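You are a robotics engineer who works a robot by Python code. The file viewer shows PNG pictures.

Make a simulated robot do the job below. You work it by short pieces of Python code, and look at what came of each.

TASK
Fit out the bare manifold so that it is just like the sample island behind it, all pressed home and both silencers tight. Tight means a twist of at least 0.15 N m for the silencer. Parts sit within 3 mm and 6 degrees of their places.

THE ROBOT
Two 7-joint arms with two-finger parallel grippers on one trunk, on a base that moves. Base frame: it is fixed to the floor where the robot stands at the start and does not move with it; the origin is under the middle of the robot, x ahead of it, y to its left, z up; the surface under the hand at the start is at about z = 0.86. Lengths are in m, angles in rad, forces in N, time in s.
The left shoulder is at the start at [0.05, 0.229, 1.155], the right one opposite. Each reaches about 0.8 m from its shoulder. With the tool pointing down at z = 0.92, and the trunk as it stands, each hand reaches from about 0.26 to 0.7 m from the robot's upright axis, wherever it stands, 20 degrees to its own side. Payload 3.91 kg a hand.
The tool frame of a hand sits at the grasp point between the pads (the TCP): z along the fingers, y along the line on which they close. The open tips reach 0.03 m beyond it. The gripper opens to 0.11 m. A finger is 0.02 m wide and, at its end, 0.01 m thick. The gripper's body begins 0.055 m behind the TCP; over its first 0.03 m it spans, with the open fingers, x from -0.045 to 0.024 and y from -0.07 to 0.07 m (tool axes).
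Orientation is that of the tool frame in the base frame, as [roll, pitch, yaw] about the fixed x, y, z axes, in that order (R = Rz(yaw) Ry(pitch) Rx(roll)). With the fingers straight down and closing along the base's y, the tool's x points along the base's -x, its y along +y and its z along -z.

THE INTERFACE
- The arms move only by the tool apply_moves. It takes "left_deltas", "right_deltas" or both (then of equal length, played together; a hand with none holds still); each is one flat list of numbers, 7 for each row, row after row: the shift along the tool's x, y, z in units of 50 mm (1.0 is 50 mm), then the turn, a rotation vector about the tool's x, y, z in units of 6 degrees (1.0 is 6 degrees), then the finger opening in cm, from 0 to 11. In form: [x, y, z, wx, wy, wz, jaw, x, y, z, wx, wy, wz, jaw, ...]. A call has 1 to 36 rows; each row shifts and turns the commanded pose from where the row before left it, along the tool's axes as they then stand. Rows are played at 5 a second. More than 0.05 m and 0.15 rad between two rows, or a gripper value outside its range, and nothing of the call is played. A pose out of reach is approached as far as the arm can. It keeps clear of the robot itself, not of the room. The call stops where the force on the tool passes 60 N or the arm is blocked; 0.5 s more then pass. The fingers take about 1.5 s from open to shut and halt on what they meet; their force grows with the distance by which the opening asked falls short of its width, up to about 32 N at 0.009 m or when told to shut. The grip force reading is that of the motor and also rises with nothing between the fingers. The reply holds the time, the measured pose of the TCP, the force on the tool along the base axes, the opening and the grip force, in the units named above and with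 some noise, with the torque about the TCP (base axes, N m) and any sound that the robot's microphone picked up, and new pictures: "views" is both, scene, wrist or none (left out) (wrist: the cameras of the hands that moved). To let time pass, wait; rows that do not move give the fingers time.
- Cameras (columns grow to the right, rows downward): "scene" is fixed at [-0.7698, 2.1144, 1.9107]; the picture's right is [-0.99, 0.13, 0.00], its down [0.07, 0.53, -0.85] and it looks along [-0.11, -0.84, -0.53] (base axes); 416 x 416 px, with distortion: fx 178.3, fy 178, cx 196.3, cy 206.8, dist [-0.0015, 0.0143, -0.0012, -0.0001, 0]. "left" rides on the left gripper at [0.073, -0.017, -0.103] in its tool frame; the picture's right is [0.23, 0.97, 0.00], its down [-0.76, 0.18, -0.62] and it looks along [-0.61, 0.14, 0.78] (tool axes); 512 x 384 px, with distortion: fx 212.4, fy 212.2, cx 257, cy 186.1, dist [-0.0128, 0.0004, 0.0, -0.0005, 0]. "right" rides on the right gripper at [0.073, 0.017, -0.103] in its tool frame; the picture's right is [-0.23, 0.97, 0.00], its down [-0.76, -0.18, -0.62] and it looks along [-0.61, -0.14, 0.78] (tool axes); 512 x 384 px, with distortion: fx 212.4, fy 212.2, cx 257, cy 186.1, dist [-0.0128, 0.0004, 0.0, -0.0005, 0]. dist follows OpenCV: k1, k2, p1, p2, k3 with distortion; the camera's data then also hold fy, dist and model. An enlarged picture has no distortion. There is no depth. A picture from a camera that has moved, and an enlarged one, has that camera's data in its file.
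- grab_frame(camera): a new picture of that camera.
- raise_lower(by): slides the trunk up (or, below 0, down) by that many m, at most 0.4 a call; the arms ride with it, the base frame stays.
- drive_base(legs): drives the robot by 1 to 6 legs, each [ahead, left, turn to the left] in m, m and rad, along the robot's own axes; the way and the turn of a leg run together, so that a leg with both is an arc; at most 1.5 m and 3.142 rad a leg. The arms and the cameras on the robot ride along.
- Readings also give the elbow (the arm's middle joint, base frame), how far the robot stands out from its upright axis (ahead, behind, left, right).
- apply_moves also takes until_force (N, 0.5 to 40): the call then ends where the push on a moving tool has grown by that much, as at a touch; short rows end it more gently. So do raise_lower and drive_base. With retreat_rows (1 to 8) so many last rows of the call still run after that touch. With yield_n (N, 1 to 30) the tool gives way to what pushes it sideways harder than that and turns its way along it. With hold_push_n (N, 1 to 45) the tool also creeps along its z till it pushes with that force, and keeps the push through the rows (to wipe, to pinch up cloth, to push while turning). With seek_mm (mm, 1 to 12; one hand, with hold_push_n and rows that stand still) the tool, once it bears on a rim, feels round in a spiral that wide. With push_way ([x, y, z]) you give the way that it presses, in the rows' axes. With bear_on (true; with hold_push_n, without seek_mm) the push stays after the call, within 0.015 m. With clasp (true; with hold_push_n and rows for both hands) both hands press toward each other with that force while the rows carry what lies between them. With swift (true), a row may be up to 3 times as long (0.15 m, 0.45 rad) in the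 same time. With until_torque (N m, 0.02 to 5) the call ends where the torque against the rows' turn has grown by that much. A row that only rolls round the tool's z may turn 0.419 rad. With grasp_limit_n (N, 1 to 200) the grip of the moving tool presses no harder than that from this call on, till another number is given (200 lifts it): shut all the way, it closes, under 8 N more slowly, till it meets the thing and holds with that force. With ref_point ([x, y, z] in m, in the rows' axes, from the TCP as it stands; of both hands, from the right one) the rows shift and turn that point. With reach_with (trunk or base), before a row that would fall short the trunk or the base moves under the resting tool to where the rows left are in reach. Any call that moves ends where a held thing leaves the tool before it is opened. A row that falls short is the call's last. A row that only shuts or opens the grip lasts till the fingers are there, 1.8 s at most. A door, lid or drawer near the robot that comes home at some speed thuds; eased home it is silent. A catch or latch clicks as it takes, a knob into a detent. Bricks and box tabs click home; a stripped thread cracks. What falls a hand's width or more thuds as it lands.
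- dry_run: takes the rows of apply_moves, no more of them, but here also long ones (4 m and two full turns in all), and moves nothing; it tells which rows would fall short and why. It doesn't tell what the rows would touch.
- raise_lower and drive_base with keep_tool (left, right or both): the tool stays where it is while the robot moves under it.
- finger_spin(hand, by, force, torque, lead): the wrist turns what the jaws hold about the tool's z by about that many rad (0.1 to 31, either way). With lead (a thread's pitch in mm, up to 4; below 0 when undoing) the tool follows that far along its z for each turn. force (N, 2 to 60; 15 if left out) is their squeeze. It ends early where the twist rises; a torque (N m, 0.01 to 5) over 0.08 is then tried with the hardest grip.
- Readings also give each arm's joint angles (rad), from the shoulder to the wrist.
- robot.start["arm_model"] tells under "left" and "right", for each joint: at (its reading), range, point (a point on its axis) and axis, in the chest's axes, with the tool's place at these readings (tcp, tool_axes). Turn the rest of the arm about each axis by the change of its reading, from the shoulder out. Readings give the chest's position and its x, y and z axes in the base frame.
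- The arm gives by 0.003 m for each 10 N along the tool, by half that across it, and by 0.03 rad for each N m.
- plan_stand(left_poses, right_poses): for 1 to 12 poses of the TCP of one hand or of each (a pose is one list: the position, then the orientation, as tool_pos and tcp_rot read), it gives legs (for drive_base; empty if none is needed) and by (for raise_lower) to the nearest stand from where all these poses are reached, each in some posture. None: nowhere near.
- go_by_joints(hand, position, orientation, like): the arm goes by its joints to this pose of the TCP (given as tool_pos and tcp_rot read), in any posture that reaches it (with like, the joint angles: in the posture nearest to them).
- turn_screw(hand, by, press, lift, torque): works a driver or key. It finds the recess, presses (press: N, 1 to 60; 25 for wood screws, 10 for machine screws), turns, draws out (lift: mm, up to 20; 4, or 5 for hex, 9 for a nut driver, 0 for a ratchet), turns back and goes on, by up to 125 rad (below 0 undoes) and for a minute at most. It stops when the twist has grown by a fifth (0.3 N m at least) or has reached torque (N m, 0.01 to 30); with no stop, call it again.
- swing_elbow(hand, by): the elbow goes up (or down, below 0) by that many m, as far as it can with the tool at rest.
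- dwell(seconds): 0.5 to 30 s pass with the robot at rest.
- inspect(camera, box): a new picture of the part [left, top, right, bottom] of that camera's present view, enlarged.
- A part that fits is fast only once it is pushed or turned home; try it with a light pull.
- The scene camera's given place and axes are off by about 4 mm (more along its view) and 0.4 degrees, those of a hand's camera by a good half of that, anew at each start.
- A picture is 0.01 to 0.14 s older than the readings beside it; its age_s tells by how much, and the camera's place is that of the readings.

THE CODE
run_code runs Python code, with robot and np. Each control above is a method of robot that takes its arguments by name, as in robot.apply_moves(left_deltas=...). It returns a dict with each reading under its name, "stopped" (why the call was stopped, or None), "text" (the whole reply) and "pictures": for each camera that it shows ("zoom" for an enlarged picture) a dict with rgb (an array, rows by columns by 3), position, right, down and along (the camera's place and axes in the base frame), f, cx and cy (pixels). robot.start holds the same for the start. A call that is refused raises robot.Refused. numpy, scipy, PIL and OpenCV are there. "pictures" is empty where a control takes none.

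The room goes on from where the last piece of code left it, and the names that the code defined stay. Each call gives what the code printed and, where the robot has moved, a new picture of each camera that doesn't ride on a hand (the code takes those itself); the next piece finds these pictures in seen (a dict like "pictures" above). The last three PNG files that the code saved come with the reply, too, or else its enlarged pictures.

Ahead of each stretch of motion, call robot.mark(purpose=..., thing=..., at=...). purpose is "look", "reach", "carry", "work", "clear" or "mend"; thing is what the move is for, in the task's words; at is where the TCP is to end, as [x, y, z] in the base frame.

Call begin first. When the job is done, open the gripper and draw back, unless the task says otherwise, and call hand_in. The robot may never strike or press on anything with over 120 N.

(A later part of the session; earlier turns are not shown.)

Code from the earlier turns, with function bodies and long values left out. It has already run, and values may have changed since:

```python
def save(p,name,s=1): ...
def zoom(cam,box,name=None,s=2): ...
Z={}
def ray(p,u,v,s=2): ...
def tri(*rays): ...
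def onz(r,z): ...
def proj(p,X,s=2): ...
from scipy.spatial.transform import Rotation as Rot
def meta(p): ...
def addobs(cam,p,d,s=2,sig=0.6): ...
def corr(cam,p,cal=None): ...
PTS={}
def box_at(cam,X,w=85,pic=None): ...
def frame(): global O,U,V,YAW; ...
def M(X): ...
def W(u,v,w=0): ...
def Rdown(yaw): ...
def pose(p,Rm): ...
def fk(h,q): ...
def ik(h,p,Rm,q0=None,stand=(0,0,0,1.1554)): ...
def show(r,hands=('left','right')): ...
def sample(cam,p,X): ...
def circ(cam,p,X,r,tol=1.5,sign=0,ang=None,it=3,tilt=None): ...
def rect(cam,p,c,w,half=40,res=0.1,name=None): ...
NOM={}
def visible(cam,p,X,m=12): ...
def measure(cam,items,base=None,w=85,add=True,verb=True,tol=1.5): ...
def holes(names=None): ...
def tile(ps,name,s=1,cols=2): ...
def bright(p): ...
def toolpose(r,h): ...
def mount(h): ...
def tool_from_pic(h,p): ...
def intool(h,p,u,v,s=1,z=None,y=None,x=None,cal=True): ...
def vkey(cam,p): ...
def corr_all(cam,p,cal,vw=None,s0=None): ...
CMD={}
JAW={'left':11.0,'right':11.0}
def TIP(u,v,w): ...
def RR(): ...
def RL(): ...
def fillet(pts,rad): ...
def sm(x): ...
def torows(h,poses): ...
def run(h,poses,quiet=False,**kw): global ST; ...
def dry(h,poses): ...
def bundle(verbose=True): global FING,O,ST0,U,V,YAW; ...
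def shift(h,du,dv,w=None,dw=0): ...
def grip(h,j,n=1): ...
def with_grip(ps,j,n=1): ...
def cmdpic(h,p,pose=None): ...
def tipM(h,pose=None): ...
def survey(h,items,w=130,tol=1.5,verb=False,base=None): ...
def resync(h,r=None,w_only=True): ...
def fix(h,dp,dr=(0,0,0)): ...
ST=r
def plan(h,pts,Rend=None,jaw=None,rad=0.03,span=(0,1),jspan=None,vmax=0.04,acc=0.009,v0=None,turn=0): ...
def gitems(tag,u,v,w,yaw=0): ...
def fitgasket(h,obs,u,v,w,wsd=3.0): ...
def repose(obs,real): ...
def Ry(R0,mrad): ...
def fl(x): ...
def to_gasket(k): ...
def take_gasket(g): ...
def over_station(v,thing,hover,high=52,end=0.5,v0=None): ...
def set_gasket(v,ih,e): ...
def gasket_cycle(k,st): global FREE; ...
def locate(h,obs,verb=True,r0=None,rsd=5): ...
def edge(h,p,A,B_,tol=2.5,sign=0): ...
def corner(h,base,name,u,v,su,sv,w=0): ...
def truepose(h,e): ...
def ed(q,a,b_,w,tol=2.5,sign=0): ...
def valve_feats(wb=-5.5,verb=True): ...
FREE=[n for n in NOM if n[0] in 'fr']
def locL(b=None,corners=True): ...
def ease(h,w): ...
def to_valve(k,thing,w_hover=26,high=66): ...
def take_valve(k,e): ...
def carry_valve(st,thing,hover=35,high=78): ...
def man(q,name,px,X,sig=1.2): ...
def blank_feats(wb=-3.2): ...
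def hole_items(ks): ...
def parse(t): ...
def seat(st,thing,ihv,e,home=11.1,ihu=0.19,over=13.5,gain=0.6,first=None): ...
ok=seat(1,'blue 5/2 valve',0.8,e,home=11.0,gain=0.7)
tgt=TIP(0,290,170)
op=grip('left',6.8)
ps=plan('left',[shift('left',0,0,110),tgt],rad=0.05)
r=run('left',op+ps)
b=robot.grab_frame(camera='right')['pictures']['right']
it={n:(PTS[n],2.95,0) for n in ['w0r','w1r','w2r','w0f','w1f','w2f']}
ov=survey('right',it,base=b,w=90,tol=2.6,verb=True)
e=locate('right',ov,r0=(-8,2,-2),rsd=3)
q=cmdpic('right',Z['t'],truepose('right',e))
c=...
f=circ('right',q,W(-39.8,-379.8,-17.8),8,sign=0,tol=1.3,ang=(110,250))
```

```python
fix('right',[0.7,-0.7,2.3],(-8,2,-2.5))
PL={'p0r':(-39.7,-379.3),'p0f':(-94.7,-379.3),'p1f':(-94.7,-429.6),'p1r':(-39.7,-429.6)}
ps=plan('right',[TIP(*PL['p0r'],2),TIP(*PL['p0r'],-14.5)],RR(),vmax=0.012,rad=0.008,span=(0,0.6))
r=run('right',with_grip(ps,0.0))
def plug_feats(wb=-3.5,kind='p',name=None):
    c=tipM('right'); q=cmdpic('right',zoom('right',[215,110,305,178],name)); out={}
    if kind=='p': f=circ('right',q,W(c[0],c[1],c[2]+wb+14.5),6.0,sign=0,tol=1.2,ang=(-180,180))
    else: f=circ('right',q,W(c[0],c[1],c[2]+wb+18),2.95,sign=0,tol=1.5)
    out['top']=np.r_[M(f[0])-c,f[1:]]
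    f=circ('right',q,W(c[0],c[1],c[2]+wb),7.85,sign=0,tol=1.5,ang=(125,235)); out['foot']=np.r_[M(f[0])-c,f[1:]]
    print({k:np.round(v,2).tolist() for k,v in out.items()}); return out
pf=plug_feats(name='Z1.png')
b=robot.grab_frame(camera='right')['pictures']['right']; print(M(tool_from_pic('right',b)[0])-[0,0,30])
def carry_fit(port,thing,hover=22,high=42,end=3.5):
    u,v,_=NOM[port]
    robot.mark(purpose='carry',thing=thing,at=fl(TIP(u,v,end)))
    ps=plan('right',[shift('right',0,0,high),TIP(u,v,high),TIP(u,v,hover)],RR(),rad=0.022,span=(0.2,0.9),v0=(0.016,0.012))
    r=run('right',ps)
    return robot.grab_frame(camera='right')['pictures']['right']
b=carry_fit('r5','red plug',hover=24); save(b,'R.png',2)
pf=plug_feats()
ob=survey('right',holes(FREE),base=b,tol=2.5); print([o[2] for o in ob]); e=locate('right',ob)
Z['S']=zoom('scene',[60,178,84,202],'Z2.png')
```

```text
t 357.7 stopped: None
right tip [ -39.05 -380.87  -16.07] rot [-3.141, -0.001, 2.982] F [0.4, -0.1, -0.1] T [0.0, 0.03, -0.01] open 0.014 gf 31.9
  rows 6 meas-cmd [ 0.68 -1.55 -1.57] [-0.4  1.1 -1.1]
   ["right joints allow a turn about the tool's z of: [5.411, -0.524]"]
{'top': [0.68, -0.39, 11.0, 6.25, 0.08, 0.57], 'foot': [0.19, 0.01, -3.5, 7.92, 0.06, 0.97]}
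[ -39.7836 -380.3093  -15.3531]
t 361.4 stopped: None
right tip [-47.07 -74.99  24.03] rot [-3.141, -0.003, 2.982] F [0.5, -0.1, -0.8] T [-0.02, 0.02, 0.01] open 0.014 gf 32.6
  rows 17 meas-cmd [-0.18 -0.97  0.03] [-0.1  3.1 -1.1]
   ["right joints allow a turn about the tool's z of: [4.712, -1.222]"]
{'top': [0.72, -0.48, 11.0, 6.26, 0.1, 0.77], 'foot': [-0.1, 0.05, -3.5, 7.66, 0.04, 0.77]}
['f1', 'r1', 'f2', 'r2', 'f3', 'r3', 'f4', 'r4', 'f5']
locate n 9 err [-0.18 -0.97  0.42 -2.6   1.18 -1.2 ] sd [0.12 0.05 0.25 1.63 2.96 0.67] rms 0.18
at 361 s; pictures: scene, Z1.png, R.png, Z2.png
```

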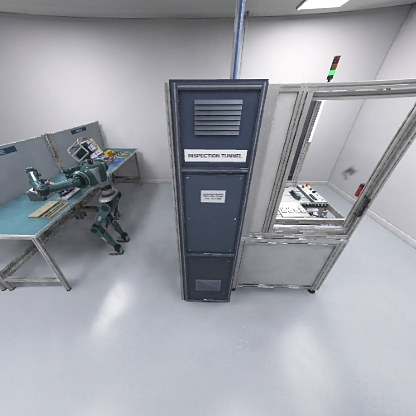

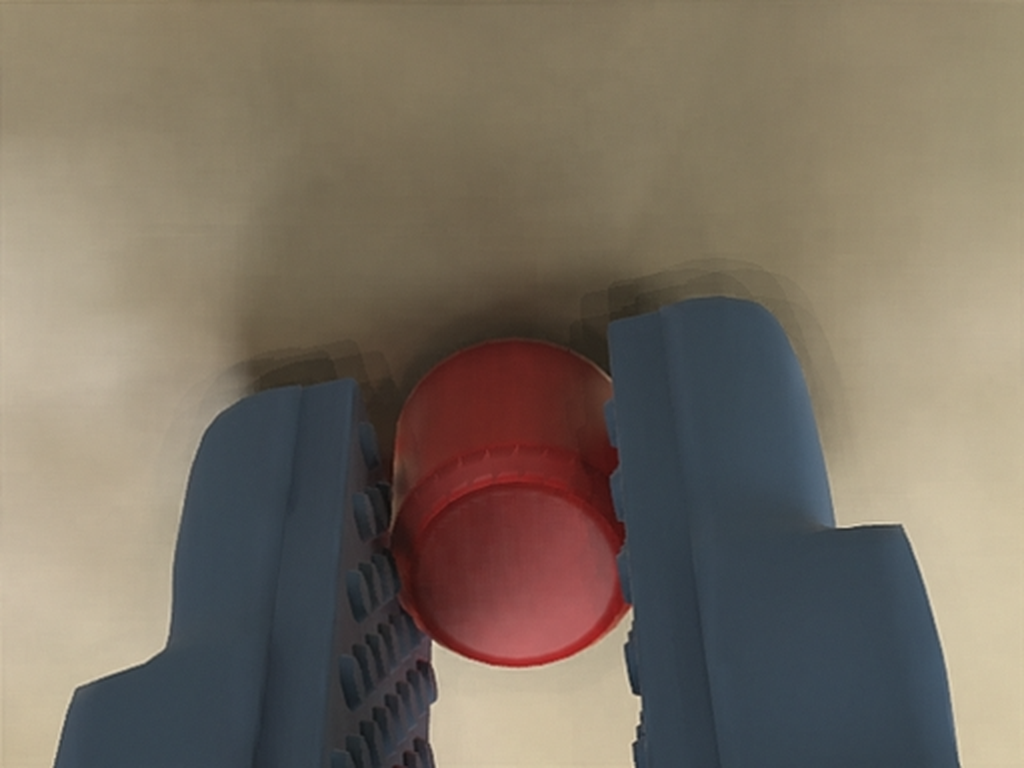

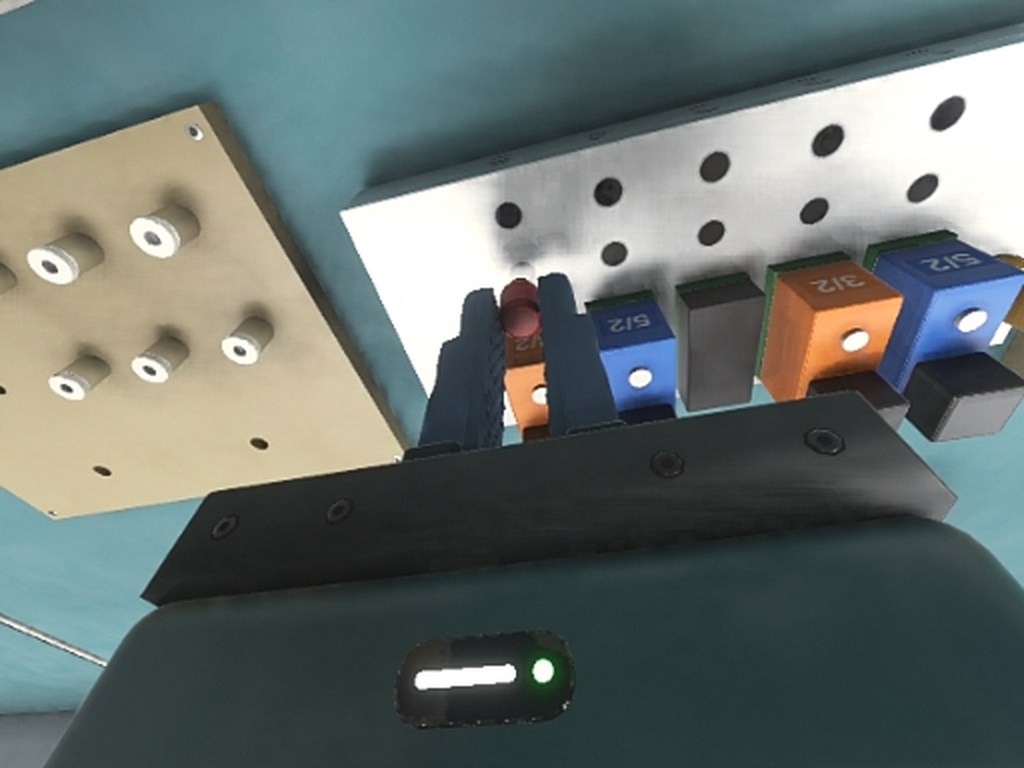

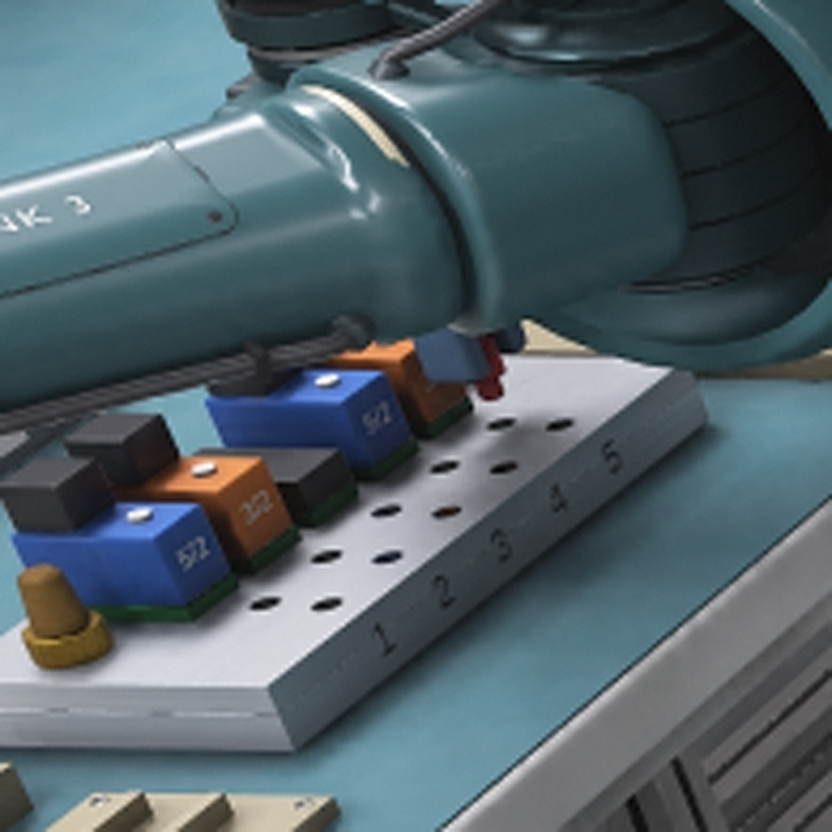

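```python
fix('right',[e[0]*.7,e[1]*.7,e[2]])
u,v,_=NOM['r5']
ps=plan('right',[TIP(u+0.1,v,18),TIP(u+0.1,v,1)],rad=0.002,vmax=0.004)
r=run('right',ps,until_force=7)
b=resync('right') if r['stopped'] else None
ob=survey('right',holes(FREE),base=b,tol=2.5); e=locate('right',ob); print('tip',tipM('right')+e[:3])
pf=plug_feats(name='Z1.png')
Z['S']=zoom('scene',[60,178,84,202],'Z2.png')
```

```text
t 363.4 stopped: stopped in row 7 (right hand): the force on the tool changed by as much as was asked; the commanded pose now lies on the row's line, as far along as the tool got
right tip [-47.62 -74.74   6.93] rot [-3.139, -0.003, 2.982] F [-0.6, 0.0, -2.5] T [0.01, -0.01, 0.02] open 0.014 gf 31.8
  rows 7 meas-cmd [-0.83 -0.66  5.93] [-2.1  3.4 -1.1]
   ["right joints allow a turn about the tool's z of: [4.712, -1.222]", "stopped in row 7 (right hand): the force on the tool changed by as much as was asked; the commanded pose now lies on the row's line, as far along as the tool got"]
locate n 9 err [ 0.23 -0.08 -0.12 -3.13  1.83 -1.19] sd [0.09 0.04 0.21 1.36 2.64 0.62] rms 0.18
tip [-46.4665 -74.0826   6.91  ]
{'top': [0.96, -0.27, 11.0, 5.98, 0.06, 0.92], 'foot': [0.3, -0.04, -3.5, 7.76, 0.06, 1.0]}
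at 363 s; pictures: scene, Z1.png, Z2.png
```

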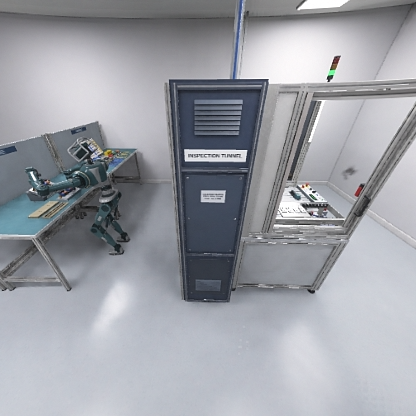

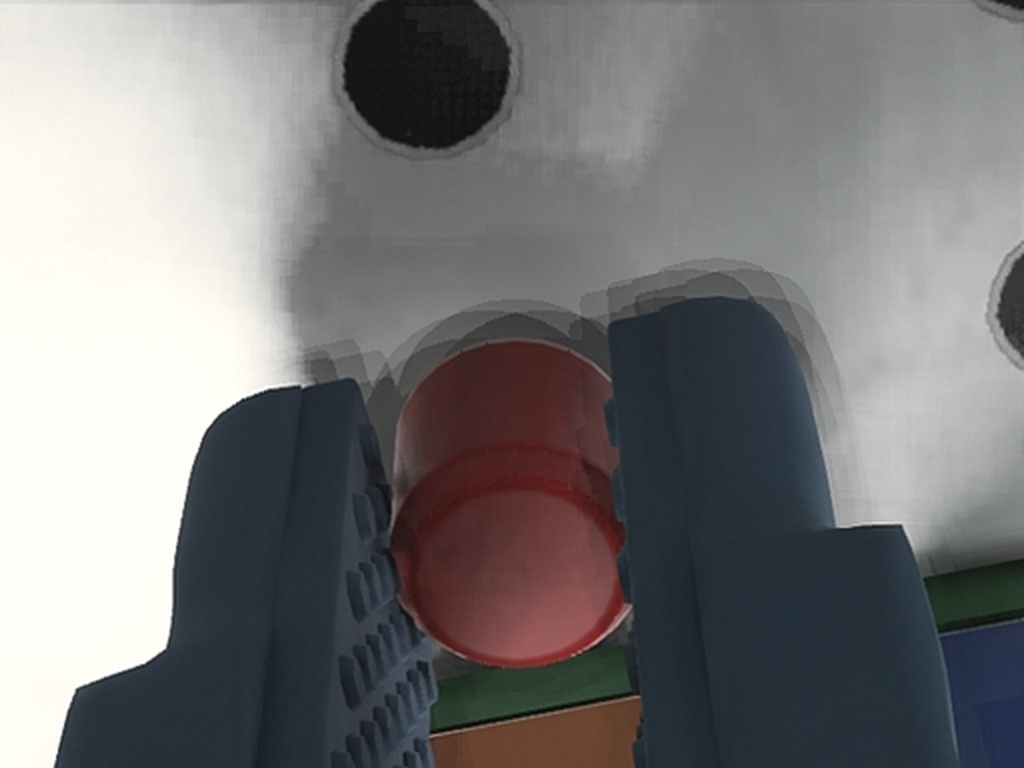

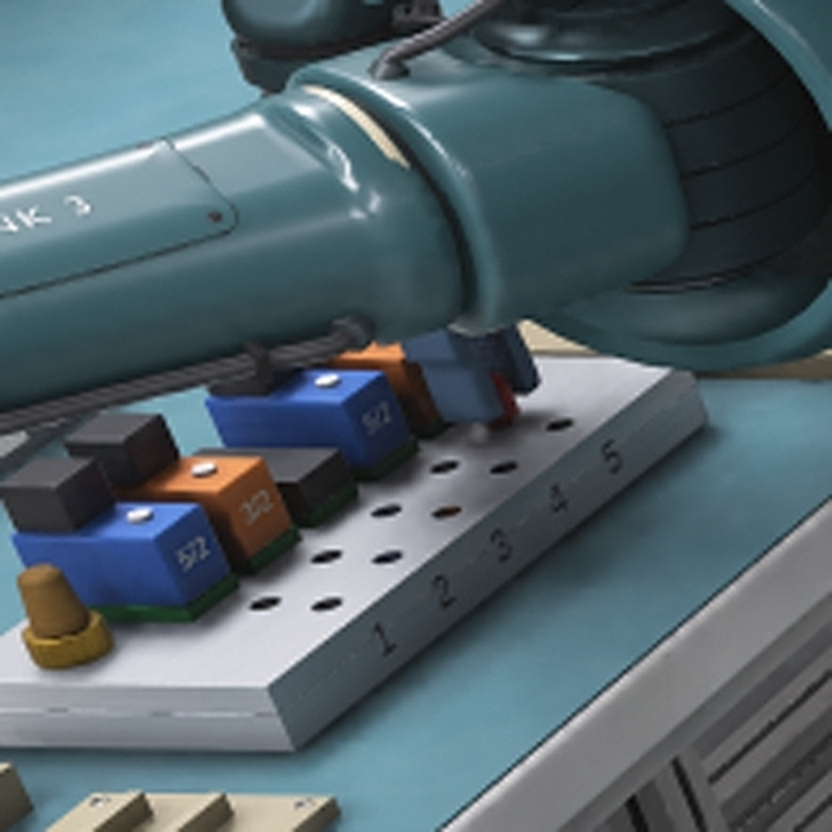

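```python
robot.mark(purpose='work',thing='red plug',at=fl(TIP(u,v,2.7)))
ps=plan('right',[shift('right',-0.2,0,-7)],vmax=0.004)
r=run('right',ps,until_force=30)
pf=plug_feats(name='Z1.png')
```

```text
t 364.4 stopped: None
right tip [-47.49 -74.34   1.23] rot [3.141, 0.003, 2.982] F [-1.4, -3.3, 20.7] T [-0.11, 0.07, 0.01] open 0.014 gf 32.0
  rows 4 meas-cmd [-0.68 -0.36  8.23] [ 0.1 -3.1 -1.1]
   ["right joints allow a turn about the tool's z of: [4.712, -1.222]", 'heard: snap']
{'top': [1.01, -0.29, 11.0, 5.98, 0.06, 0.9], 'foot': [0.42, -0.11, -3.5, 7.89, 0.04, 0.98]}
at 364 s; pictures: scene, Z1.png
```

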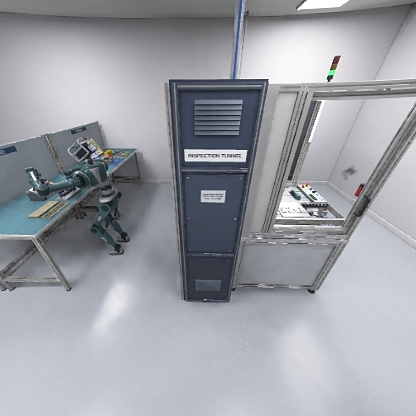

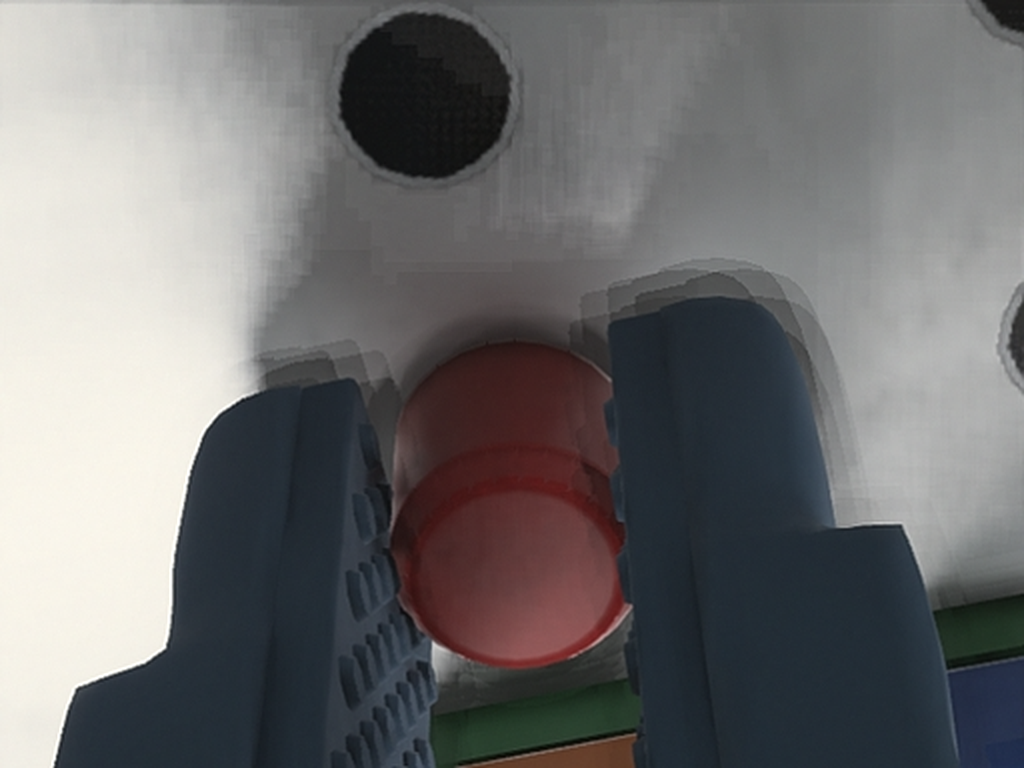

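```python
r=ease('right',2.0)
FREE=[n for n in FREE if n!='r5']
ob=survey('right',holes(FREE),tol=2.5); e=locate('right',ob); print('tip',tipM('right')+e[:3]); pf=plug_feats()
for n in ['w0r','w1r','w2r','w0f','w1f','w2f']: PL[n]=tuple(M(PTS[n])[:2])
LEFT=set(PL)-{'p0r'}
def tray_items():
    it={}
    for n,(u,v) in PL.items():
        if n in LEFT: it[n]=(W(u,v,0.1),2.95,0) if n[0]=='w' else (W(u,v,-3.5),6.0,-1)
        else: it['h'+n]=(W(u,v,-18),HR,1)
    it.update({'hs0':(W(34.6,-259.3,-18),5.32,1),'hs1':(W(34.6,-378.8,-18),5.32,1)})
    return it
HR=4.8
def to_fit(n,thing,high=38,hover=13):
    u,v=PL[n]
    robot.mark(purpose='reach',thing=thing,at=fl(TIP(u,v,-14)))
    op=grip('right',2.4); JAW['right']=2.4
    ps=plan('right',[shift('right',0,0,high),TIP(u,v,high),TIP(u,v,hover)],RR(),rad=0.018,span=(0.2,0.9))
    r=run('right',op+ps)
    return robot.grab_frame(camera='right')['pictures']['right']
b=to_fit('w0r','white fitting'); save(b,'R.png',2)
ov=survey('right',tray_items(),base=b,w=90,tol=2.2,verb=True); e=locate('right',ov,r0=(-2,2,-1),rsd=3)
Z['S']=zoom('scene',[60,178,84,202],'Z2.png')
```

```text
t 365.0 stopped: None
right tip [-47.41 -74.31   1.03] rot [3.141, -0.001, 2.98] F [0.1, 0.3, -0.9] T [0.0, -0.08, 0.03] open 0.014 gf 32.5
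  rows 2 meas-cmd [-0.48 -0.33 -0.97] [ 0.7  0.9 -3.1]
   ["right joints allow a turn about the tool's z of: [4.712, -1.222]"]
locate n 8 err [ 0.47 -0.07  0.23 -2.62 -0.39 -0.96] sd [0.09 0.04 0.21 1.45 3.04 0.65] rms 0.16
tip [-46.4283 -74.0711   2.2313]
{'top': [1.14, -0.33, 11.0, 6.0, 0.06, 0.88], 'foot': [0.47, -0.11, -3.5, 7.84, 0.05, 1.0]}
t 368.3 stopped: None
right tip [ -41.08 -209.4    13.63] rot [3.141, -0.003, 2.98] F [0.0, -0.6, 0.5] T [0.02, 0.02, 0.0] open 0.0239 gf 0.0
  rows 13 meas-cmd [-0.58  0.16  0.63] [ 1.1  2.9 -3.1]
   ["right joints allow a turn about the tool's z of: [5.061, -1.047]"]
hp0r [-0.92  1.42] r5.07 rms0.04 in1.00 
p0f [-0.18 -0.03] r6.09 rms0.12 in0.81 BAD
p1r [-0.36  0.73] r6.01 rms0.12 in0.89 
w0r [-0.19 -0.45] r2.96 rms0.04 in0.97 
w1r [-0.73 -0.37] r2.95 rms0.02 in0.99 
w2r [-0.77 -0.13] r2.93 rms0.02 in0.82 BAD
w0f [-0.39 -0.48] r2.93 rms0.04 in0.90 
w1f [-0.26 -0.34] r2.95 rms0.04 in0.97 
w2f [-0.08 -0.15] r2.95 rms0.02 in1.00 
hs0 [0.02 1.07] r5.73 rms0.10 in0.31 BAD
hs1 [-1.1   1.04] r5.25 rms0.06 in1.00 
locate n 8 err [ 0.26  0.47  0.52 -2.2  -2.93 -1.76] sd [0.07 0.06 0.26 1.64 1.86 0.56] rms 2.00
at 368 s; pictures: scene, R.png, Z2.png
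```

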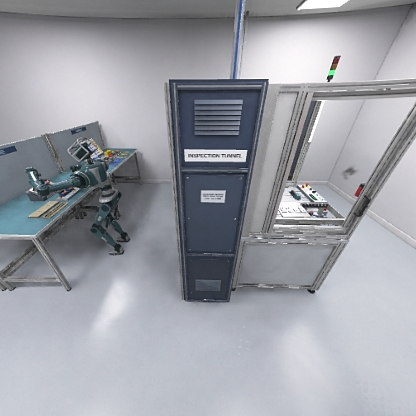

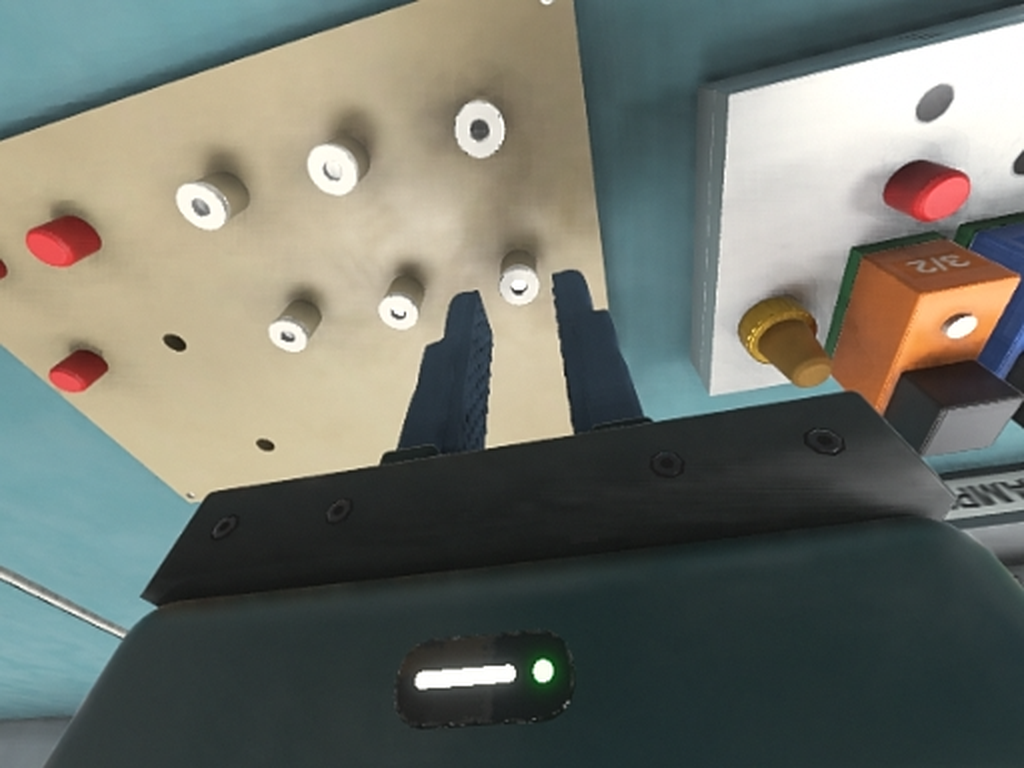

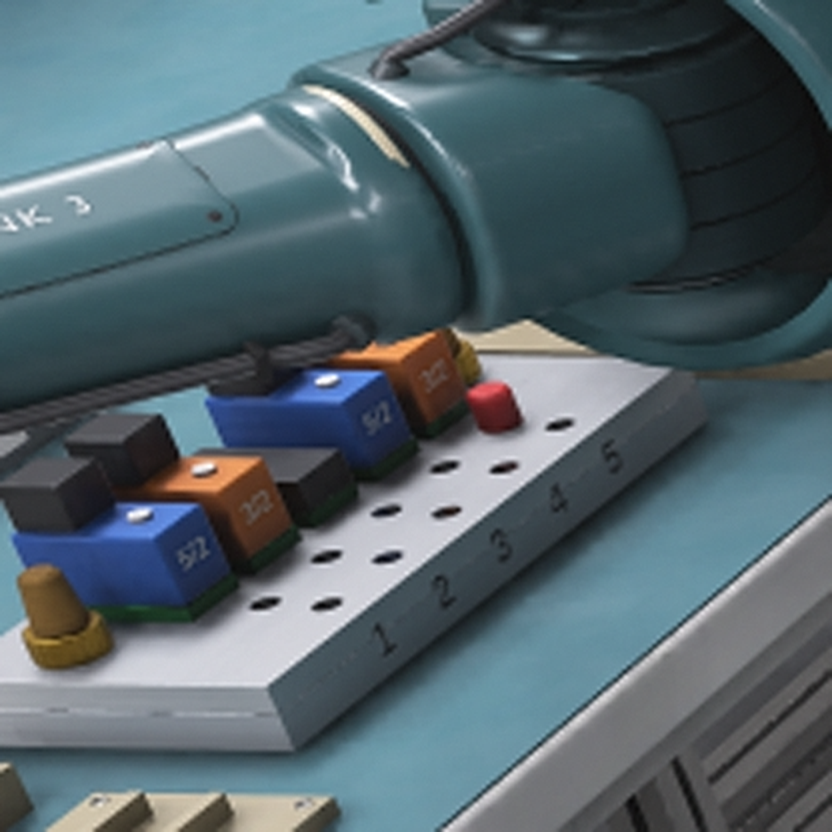

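```python
HR=5.08
def take_fit(n,e,w=-13.5,gain=0.7):
    fix('right',[e[0]*gain,e[1]*gain,e[2]*gain]); u,v=PL[n]
    ps=plan('right',[TIP(u,v,3),TIP(u,v,w)],vmax=0.012,rad=0.005)
    r=run('right',with_grip(ps,0.0)); LEFT.discard(n)
    assert 0.012<r['right_opening']<0.018
    return plug_feats(wb=-18-w,kind=n[0],name='Z1.png')
def locR(b=None,verb=False):
    it=holes(FREE); it.update(PLACED)
    ob=survey('right',it,base=b,tol=2.2,verb=verb); print([o[2] for o in ob]); return locate('right',ob,r0=(-2.6,1,-1),rsd=3),ob
PLACED={}
pf=take_fit('w0r',e)
b=carry_fit('r4','white fitting',hover=22,high=44,end=4.5); save(b,'R.png',2)
pf=plug_feats(wb=-4.5,kind='w')
e,ob=locR(b)
Z['S']=zoom('scene',[60,178,84,202],'Z2.png')
```

```text
t 369.9 stopped: None
right tip [ -41.12 -211.06  -13.87] rot [-3.141, -0.003, 2.98] F [-0.3, 0.3, -0.1] T [0.02, 0.0, 0.01] open 0.0143 gf 32.2
  rows 5 meas-cmd [-0.62 -1.46 -0.37] [-0.1  3.1 -3.1]
   ["right joints allow a turn about the tool's z of: [5.061, -1.047]"]
{'top': [0.85, 0.1, 13.5, 2.98, 0.06, 0.65], 'foot': [0.59, 0.23, -4.5, 7.45, 0.02, 1.0]}
t 373.2 stopped: None
right tip [-47.12 -36.62  20.73] rot [-3.141, -0.003, 2.98] F [-0.3, -0.5, -0.1] T [0.02, -0.01, 0.01] open 0.0143 gf 32.2
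  rows 14 meas-cmd [-0.23  0.4  -1.27] [-0.1  3.1 -3.1]
   ["right joints allow a turn about the tool's z of: [4.712, -1.396]"]
{'top': [1.21, 0.06, 13.5, 3.26, 0.06, 0.69], 'foot': [-3.95, 1.15, -4.5, 4.19, 0.04, 0.98]}
['f1', 'r1', 'f2', 'r2', 'f3', 'r3', 'f4']
locate n 7 err [ 0.66  0.22 -0.1  -2.96  0.87 -1.36] sd [0.11 0.06 0.25 2.12 2.56 0.9 ] rms 0.11
at 373 s; pictures: scene, Z1.png, R.png, Z2.png
```

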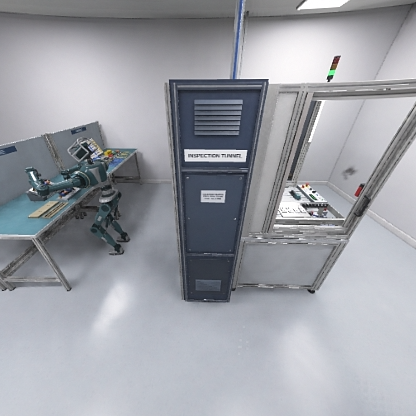

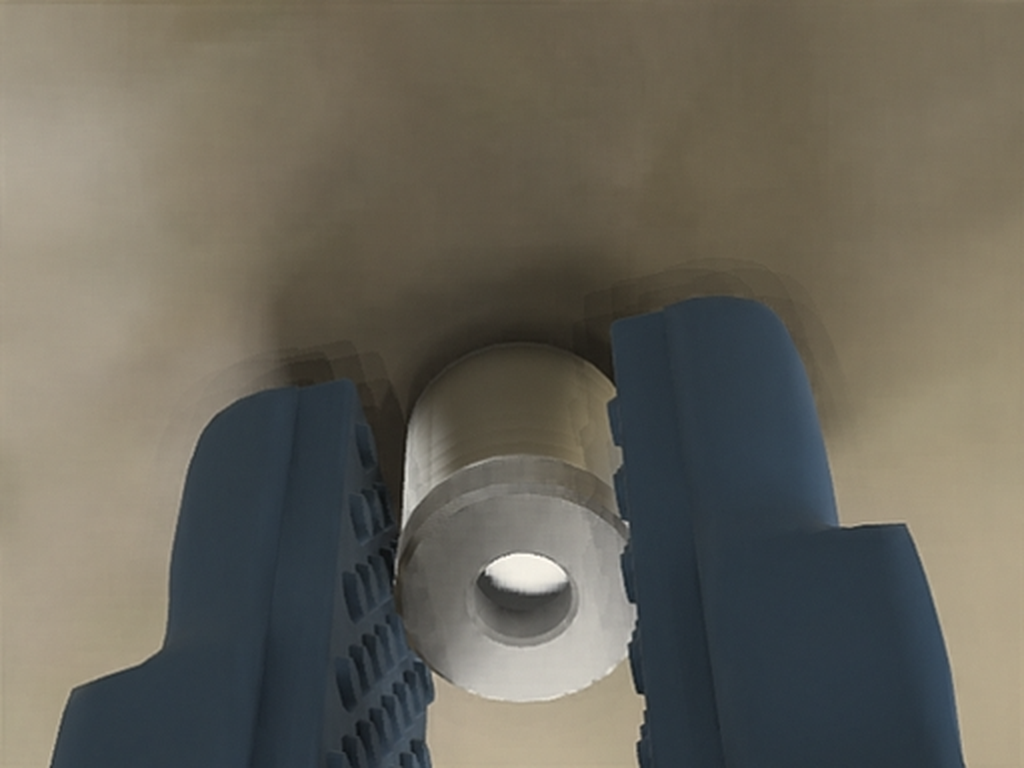

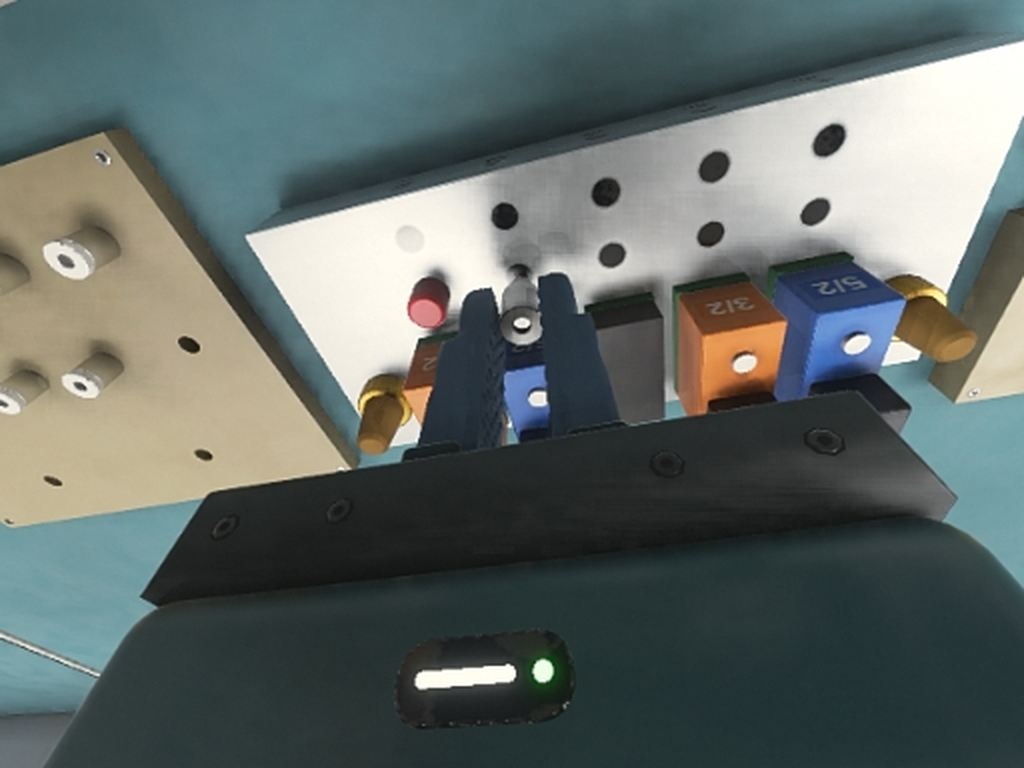

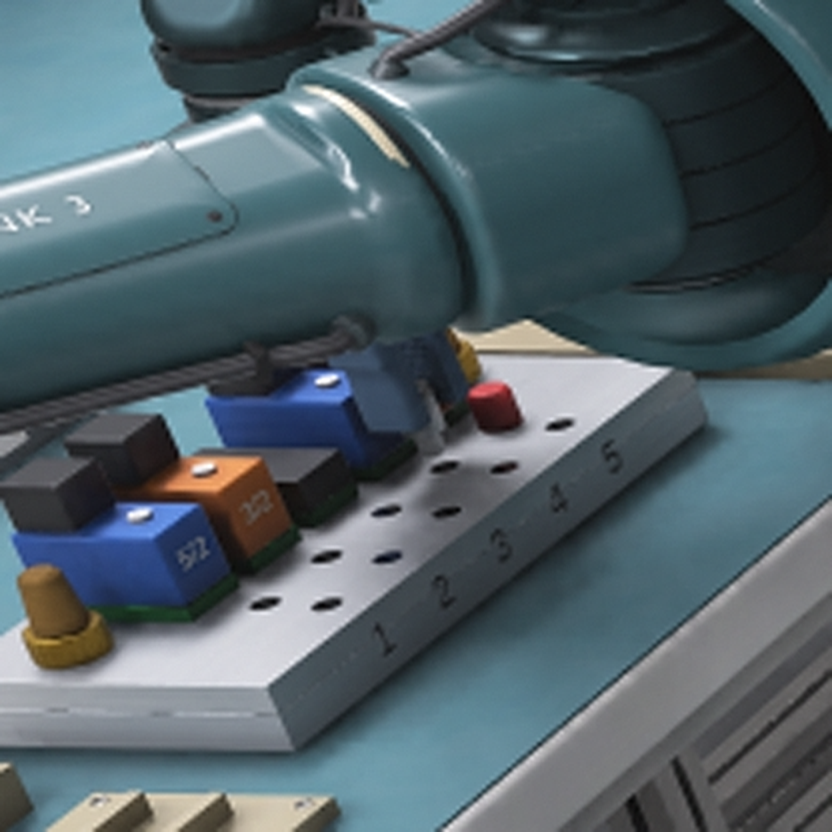

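```python
Z['t']=zoom('right',[230,115,290,160],'Z2.png')
def seat_fit(port,thing,ihu,e,home,ihv=0.0,gain=0.65,over=10,first=None):
    global FREE
    u,v,_=NOM[port]; fix('right',[e[0]*gain,e[1]*gain,e[2]]); w0=tipM('right')[2]
    ps=plan('right',[TIP(u-ihu,v-ihv,min(w0-1.5,home+14.5) if first is None else w0+first),TIP(u-ihu,v-ihv,home+5)],rad=0.0015 if first is None else 0.0005,vmax=0.004)
    r=run('right',ps,until_force=7)
    if r['stopped']:
        resync('right'); w=tipM('right')[2]; print('stopped at',w)
        if w>home+7: return False
    robot.mark(purpose='work',thing=thing,at=fl(TIP(u,v,home)))
    ps=plan('right',[shift('right',0,0,home-over)],vmax=0.004)
    r=run('right',ps,until_force=30); snap='snap' in r['text']
    if r['stopped']: resync('right')
    elif snap: r=ease('right',home-0.3)
    if snap: FREE=[n for n in FREE if n!=port]
    return snap
ok=seat_fit('r4','white fitting',0.35,e,home=4.0); print('snap',ok)
if ok:
    e,ob=locR(); print('tip',tipM('right')+e[:3]); pf=plug_feats(wb=-4.5,kind='w',name='Z1.png')
```

```text
t 374.4 stopped: None
right tip [-47.19 -37.35   8.93] rot [3.139, -0.003, 2.98] F [-0.3, 1.6, -0.1] T [0.06, 0.01, -0.01] open 0.0143 gf 31.6
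  rows 4 meas-cmd [ 0.05 -0.42 -0.07] [ 3.   2.5 -3.2]
   ["right joints allow a turn about the tool's z of: [4.712, -1.396]"]
t 375.6 stopped: None
right tip [-48.63 -37.61   0.23] rot [3.139, 0.005, 2.979] F [-0.2, -0.2, 15.8] T [0.02, 0.0, 0.01] open 0.0144 gf 32.3
  rows 4 meas-cmd [-1.63 -0.69  6.23] [ 1.8 -5.4 -4.1]
   ["right joints allow a turn about the tool's z of: [4.712, -1.396]", 'heard: snap']
t 376.3 stopped: None
right tip [-48.81 -37.3    0.53] rot [-3.141, -0.002, 2.98] F [-1.5, 1.8, -3.9] T [0.06, -0.06, 0.0] open 0.0143 gf 32.0
  rows 2 meas-cmd [-1.6  -0.28 -3.17] [-0.3  2.1 -3.1]
   ["right joints allow a turn about the tool's z of: [4.712, -1.396]"]
snap True
['f1', 'r1', 'f2', 'r2', 'f3', 'r3', 'f4']
locate n 7 err [-0.2  -0.09 -2.6  -2.27  1.07 -1.02] sd [0.1  0.05 0.22 1.87 2.39 0.88] rms 0.32
tip [-47.3547 -37.0876   1.1015]
{'top': [-0.45, 0.51, 13.5, 3.52, 0.1, 0.6], 'foot': [1.22, 0.32, -4.5, 8.45, 0.13, 0.65]}
at 376 s; pictures: scene, Z2.png, Z1.png
```

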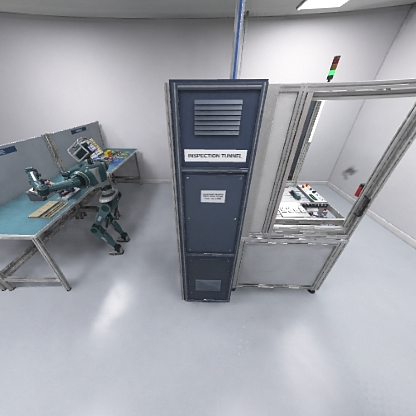

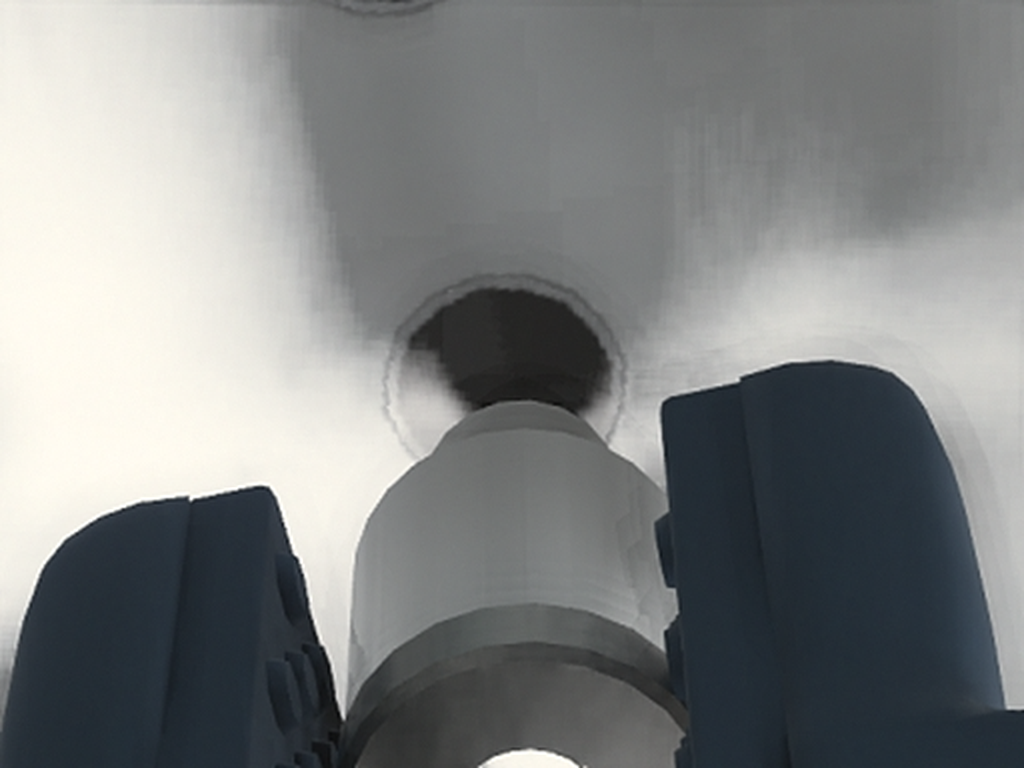

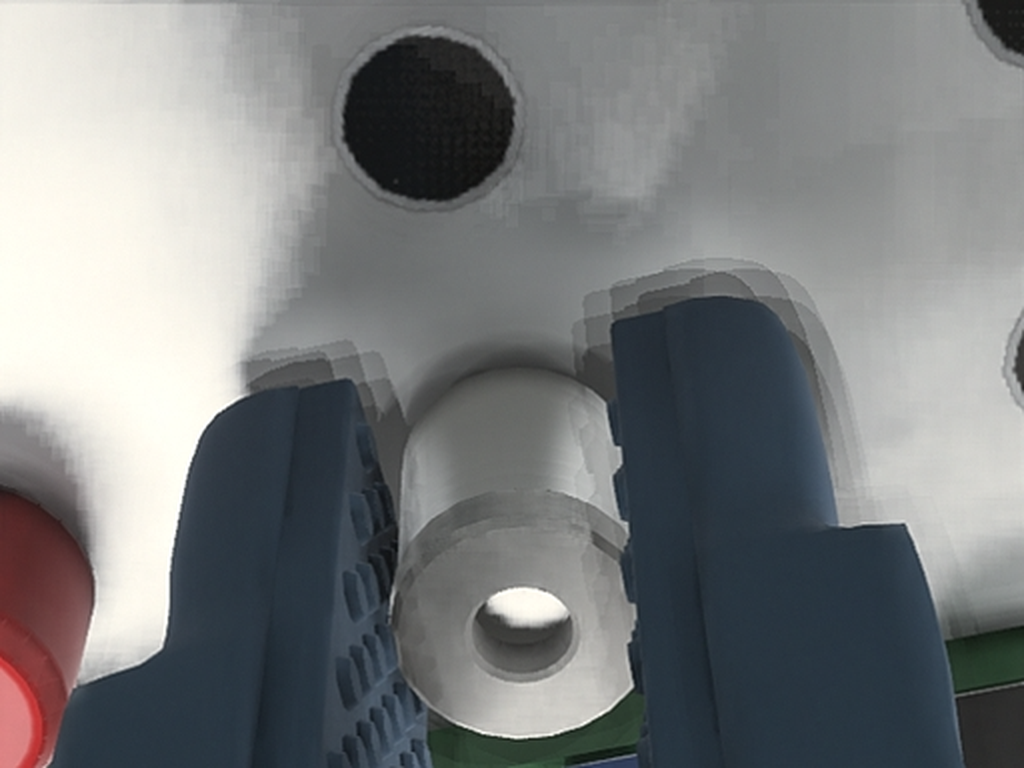

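```python
PLACED['P_r4']=(W(-46.8,-37,18),2.95,0)
def locT(b,n):
    it=tray_items(); u,v=PL[n]
    it={k:x for k,x in it.items() if abs(M(x[0])[1]-v)<125}
    ov=survey('right',it,base=b,w=90,tol=2.2); print([o[2] for o in ov])
    e=locate('right',ov,r0=(-2.6,1,-1),rsd=3); assert len(ov)>=3 and np.abs(e[:3]).max()<3.5
    return e
def in_hand(pf,kind):
    if kind=='p': est=[pf['foot'][0]-0.25-(pf['foot'][3]-7.84)]
    else: est=[pf['foot'][0]-0.1-(pf['foot'][3]-7.45)]
    return est[0]
b=to_fit('p0f','red plug',hover=10); e=locT(b,'p0f')
pf=take_fit('p0f',e,w=-13.5); ihu=in_hand(pf,'p'); print('ihu',ihu,'reading',M(ST['right_tool_pos'])-[0,0,30])
b=carry_fit('r3','red plug',hover=21,high=44,end=4.5); save(b,'R.png',2)
e,ob=locR(b,verb=True)
```

```text
t 380.4 stopped: None
right tip [ -96.73 -381.06    8.93] rot [-3.141, -0.004, 2.98] F [0.3, 1.0, -0.4] T [-0.02, -0.02, 0.01] open 0.0238 gf 0.0
  rows 18 meas-cmd [-1.91 -1.74 -1.07] [ 0.1  4.  -3.1]
   ["right joints allow a turn about the tool's z of: [5.411, -0.524]"]
['hp0r', 'p0f', 'p1f', 'w1r', 'w2r', 'w1f', 'w2f']
locate n 7 err [-2.   -0.02  1.01 -5.48 -4.52 -5.5 ] sd [0.1  0.11 0.16 2.02 2.76 1.08] rms 1.22
t 382.0 stopped: None
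right tip [ -94.66 -379.01  -12.77] rot [-3.141, -0.002, 2.98] F [-0.2, 0.2, 0.1] T [-0.02, -0.04, -0.02] open 0.0142 gf 31.9
  rows 5 meas-cmd [0.1  0.3  0.73] [-0.3  2.1 -3.1]
   ["right joints allow a turn about the tool's z of: [5.411, -0.524]"]
{'top': [-0.47, -0.56, 10.0, 6.4, 0.11, 0.77], 'foot': [-1.38, -0.09, -4.5, 7.5, 0.07, 0.98]}
ihu -1.2856479316705247 reading [ -94.6041 -378.9969  -12.7665]
t 386.2 stopped: None
right tip [-46.49   1.45  20.43] rot [-3.141, -0.002, 2.98] F [1.0, 0.6, 0.3] T [-0.01, -0.03, 0.04] open 0.0142 gf 32.2
  rows 19 meas-cmd [ 0.37  1.47 -0.57] [-0.3  2.1 -3.1]
   ["right joints allow a turn about the tool's z of: [4.538, -1.396]"]
f1 [-0.03 -0.1 ] r5.00 rms0.07 in1.00 
r1 [ 0.07 -0.06] r5.00 rms0.06 in1.00 
f2 [-0.03 -0.26] r5.00 rms0.06 in1.00 
r2 [ 0.07 -0.25] r5.00 rms0.06 in1.00 
f3 [-0.02 -0.39] r5.00 rms0.06 in1.00 
r3 [ 1.34 -0.6 ] r6.21 rms0.11 in0.46 BAD
f4 [-0.02 -0.46] r5.72 rms0.06 in0.94 BAD
f5 [-0.02 -0.54] r5.01 rms0.05 in0.76 BAD
P_r4 [ 0.44 -0.83] r2.99 rms0.05 in0.89 
['f1', 'r1', 'f2', 'r2', 'f3', 'P_r4']
locate n 6 err [ 0.29  0.34 -0.95  1.6   0.52 -0.59] sd [0.09 0.09 0.25 3.8  2.82 1.38] rms 0.70
at 386 s; pictures: scene, Z1.png, R.png
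```

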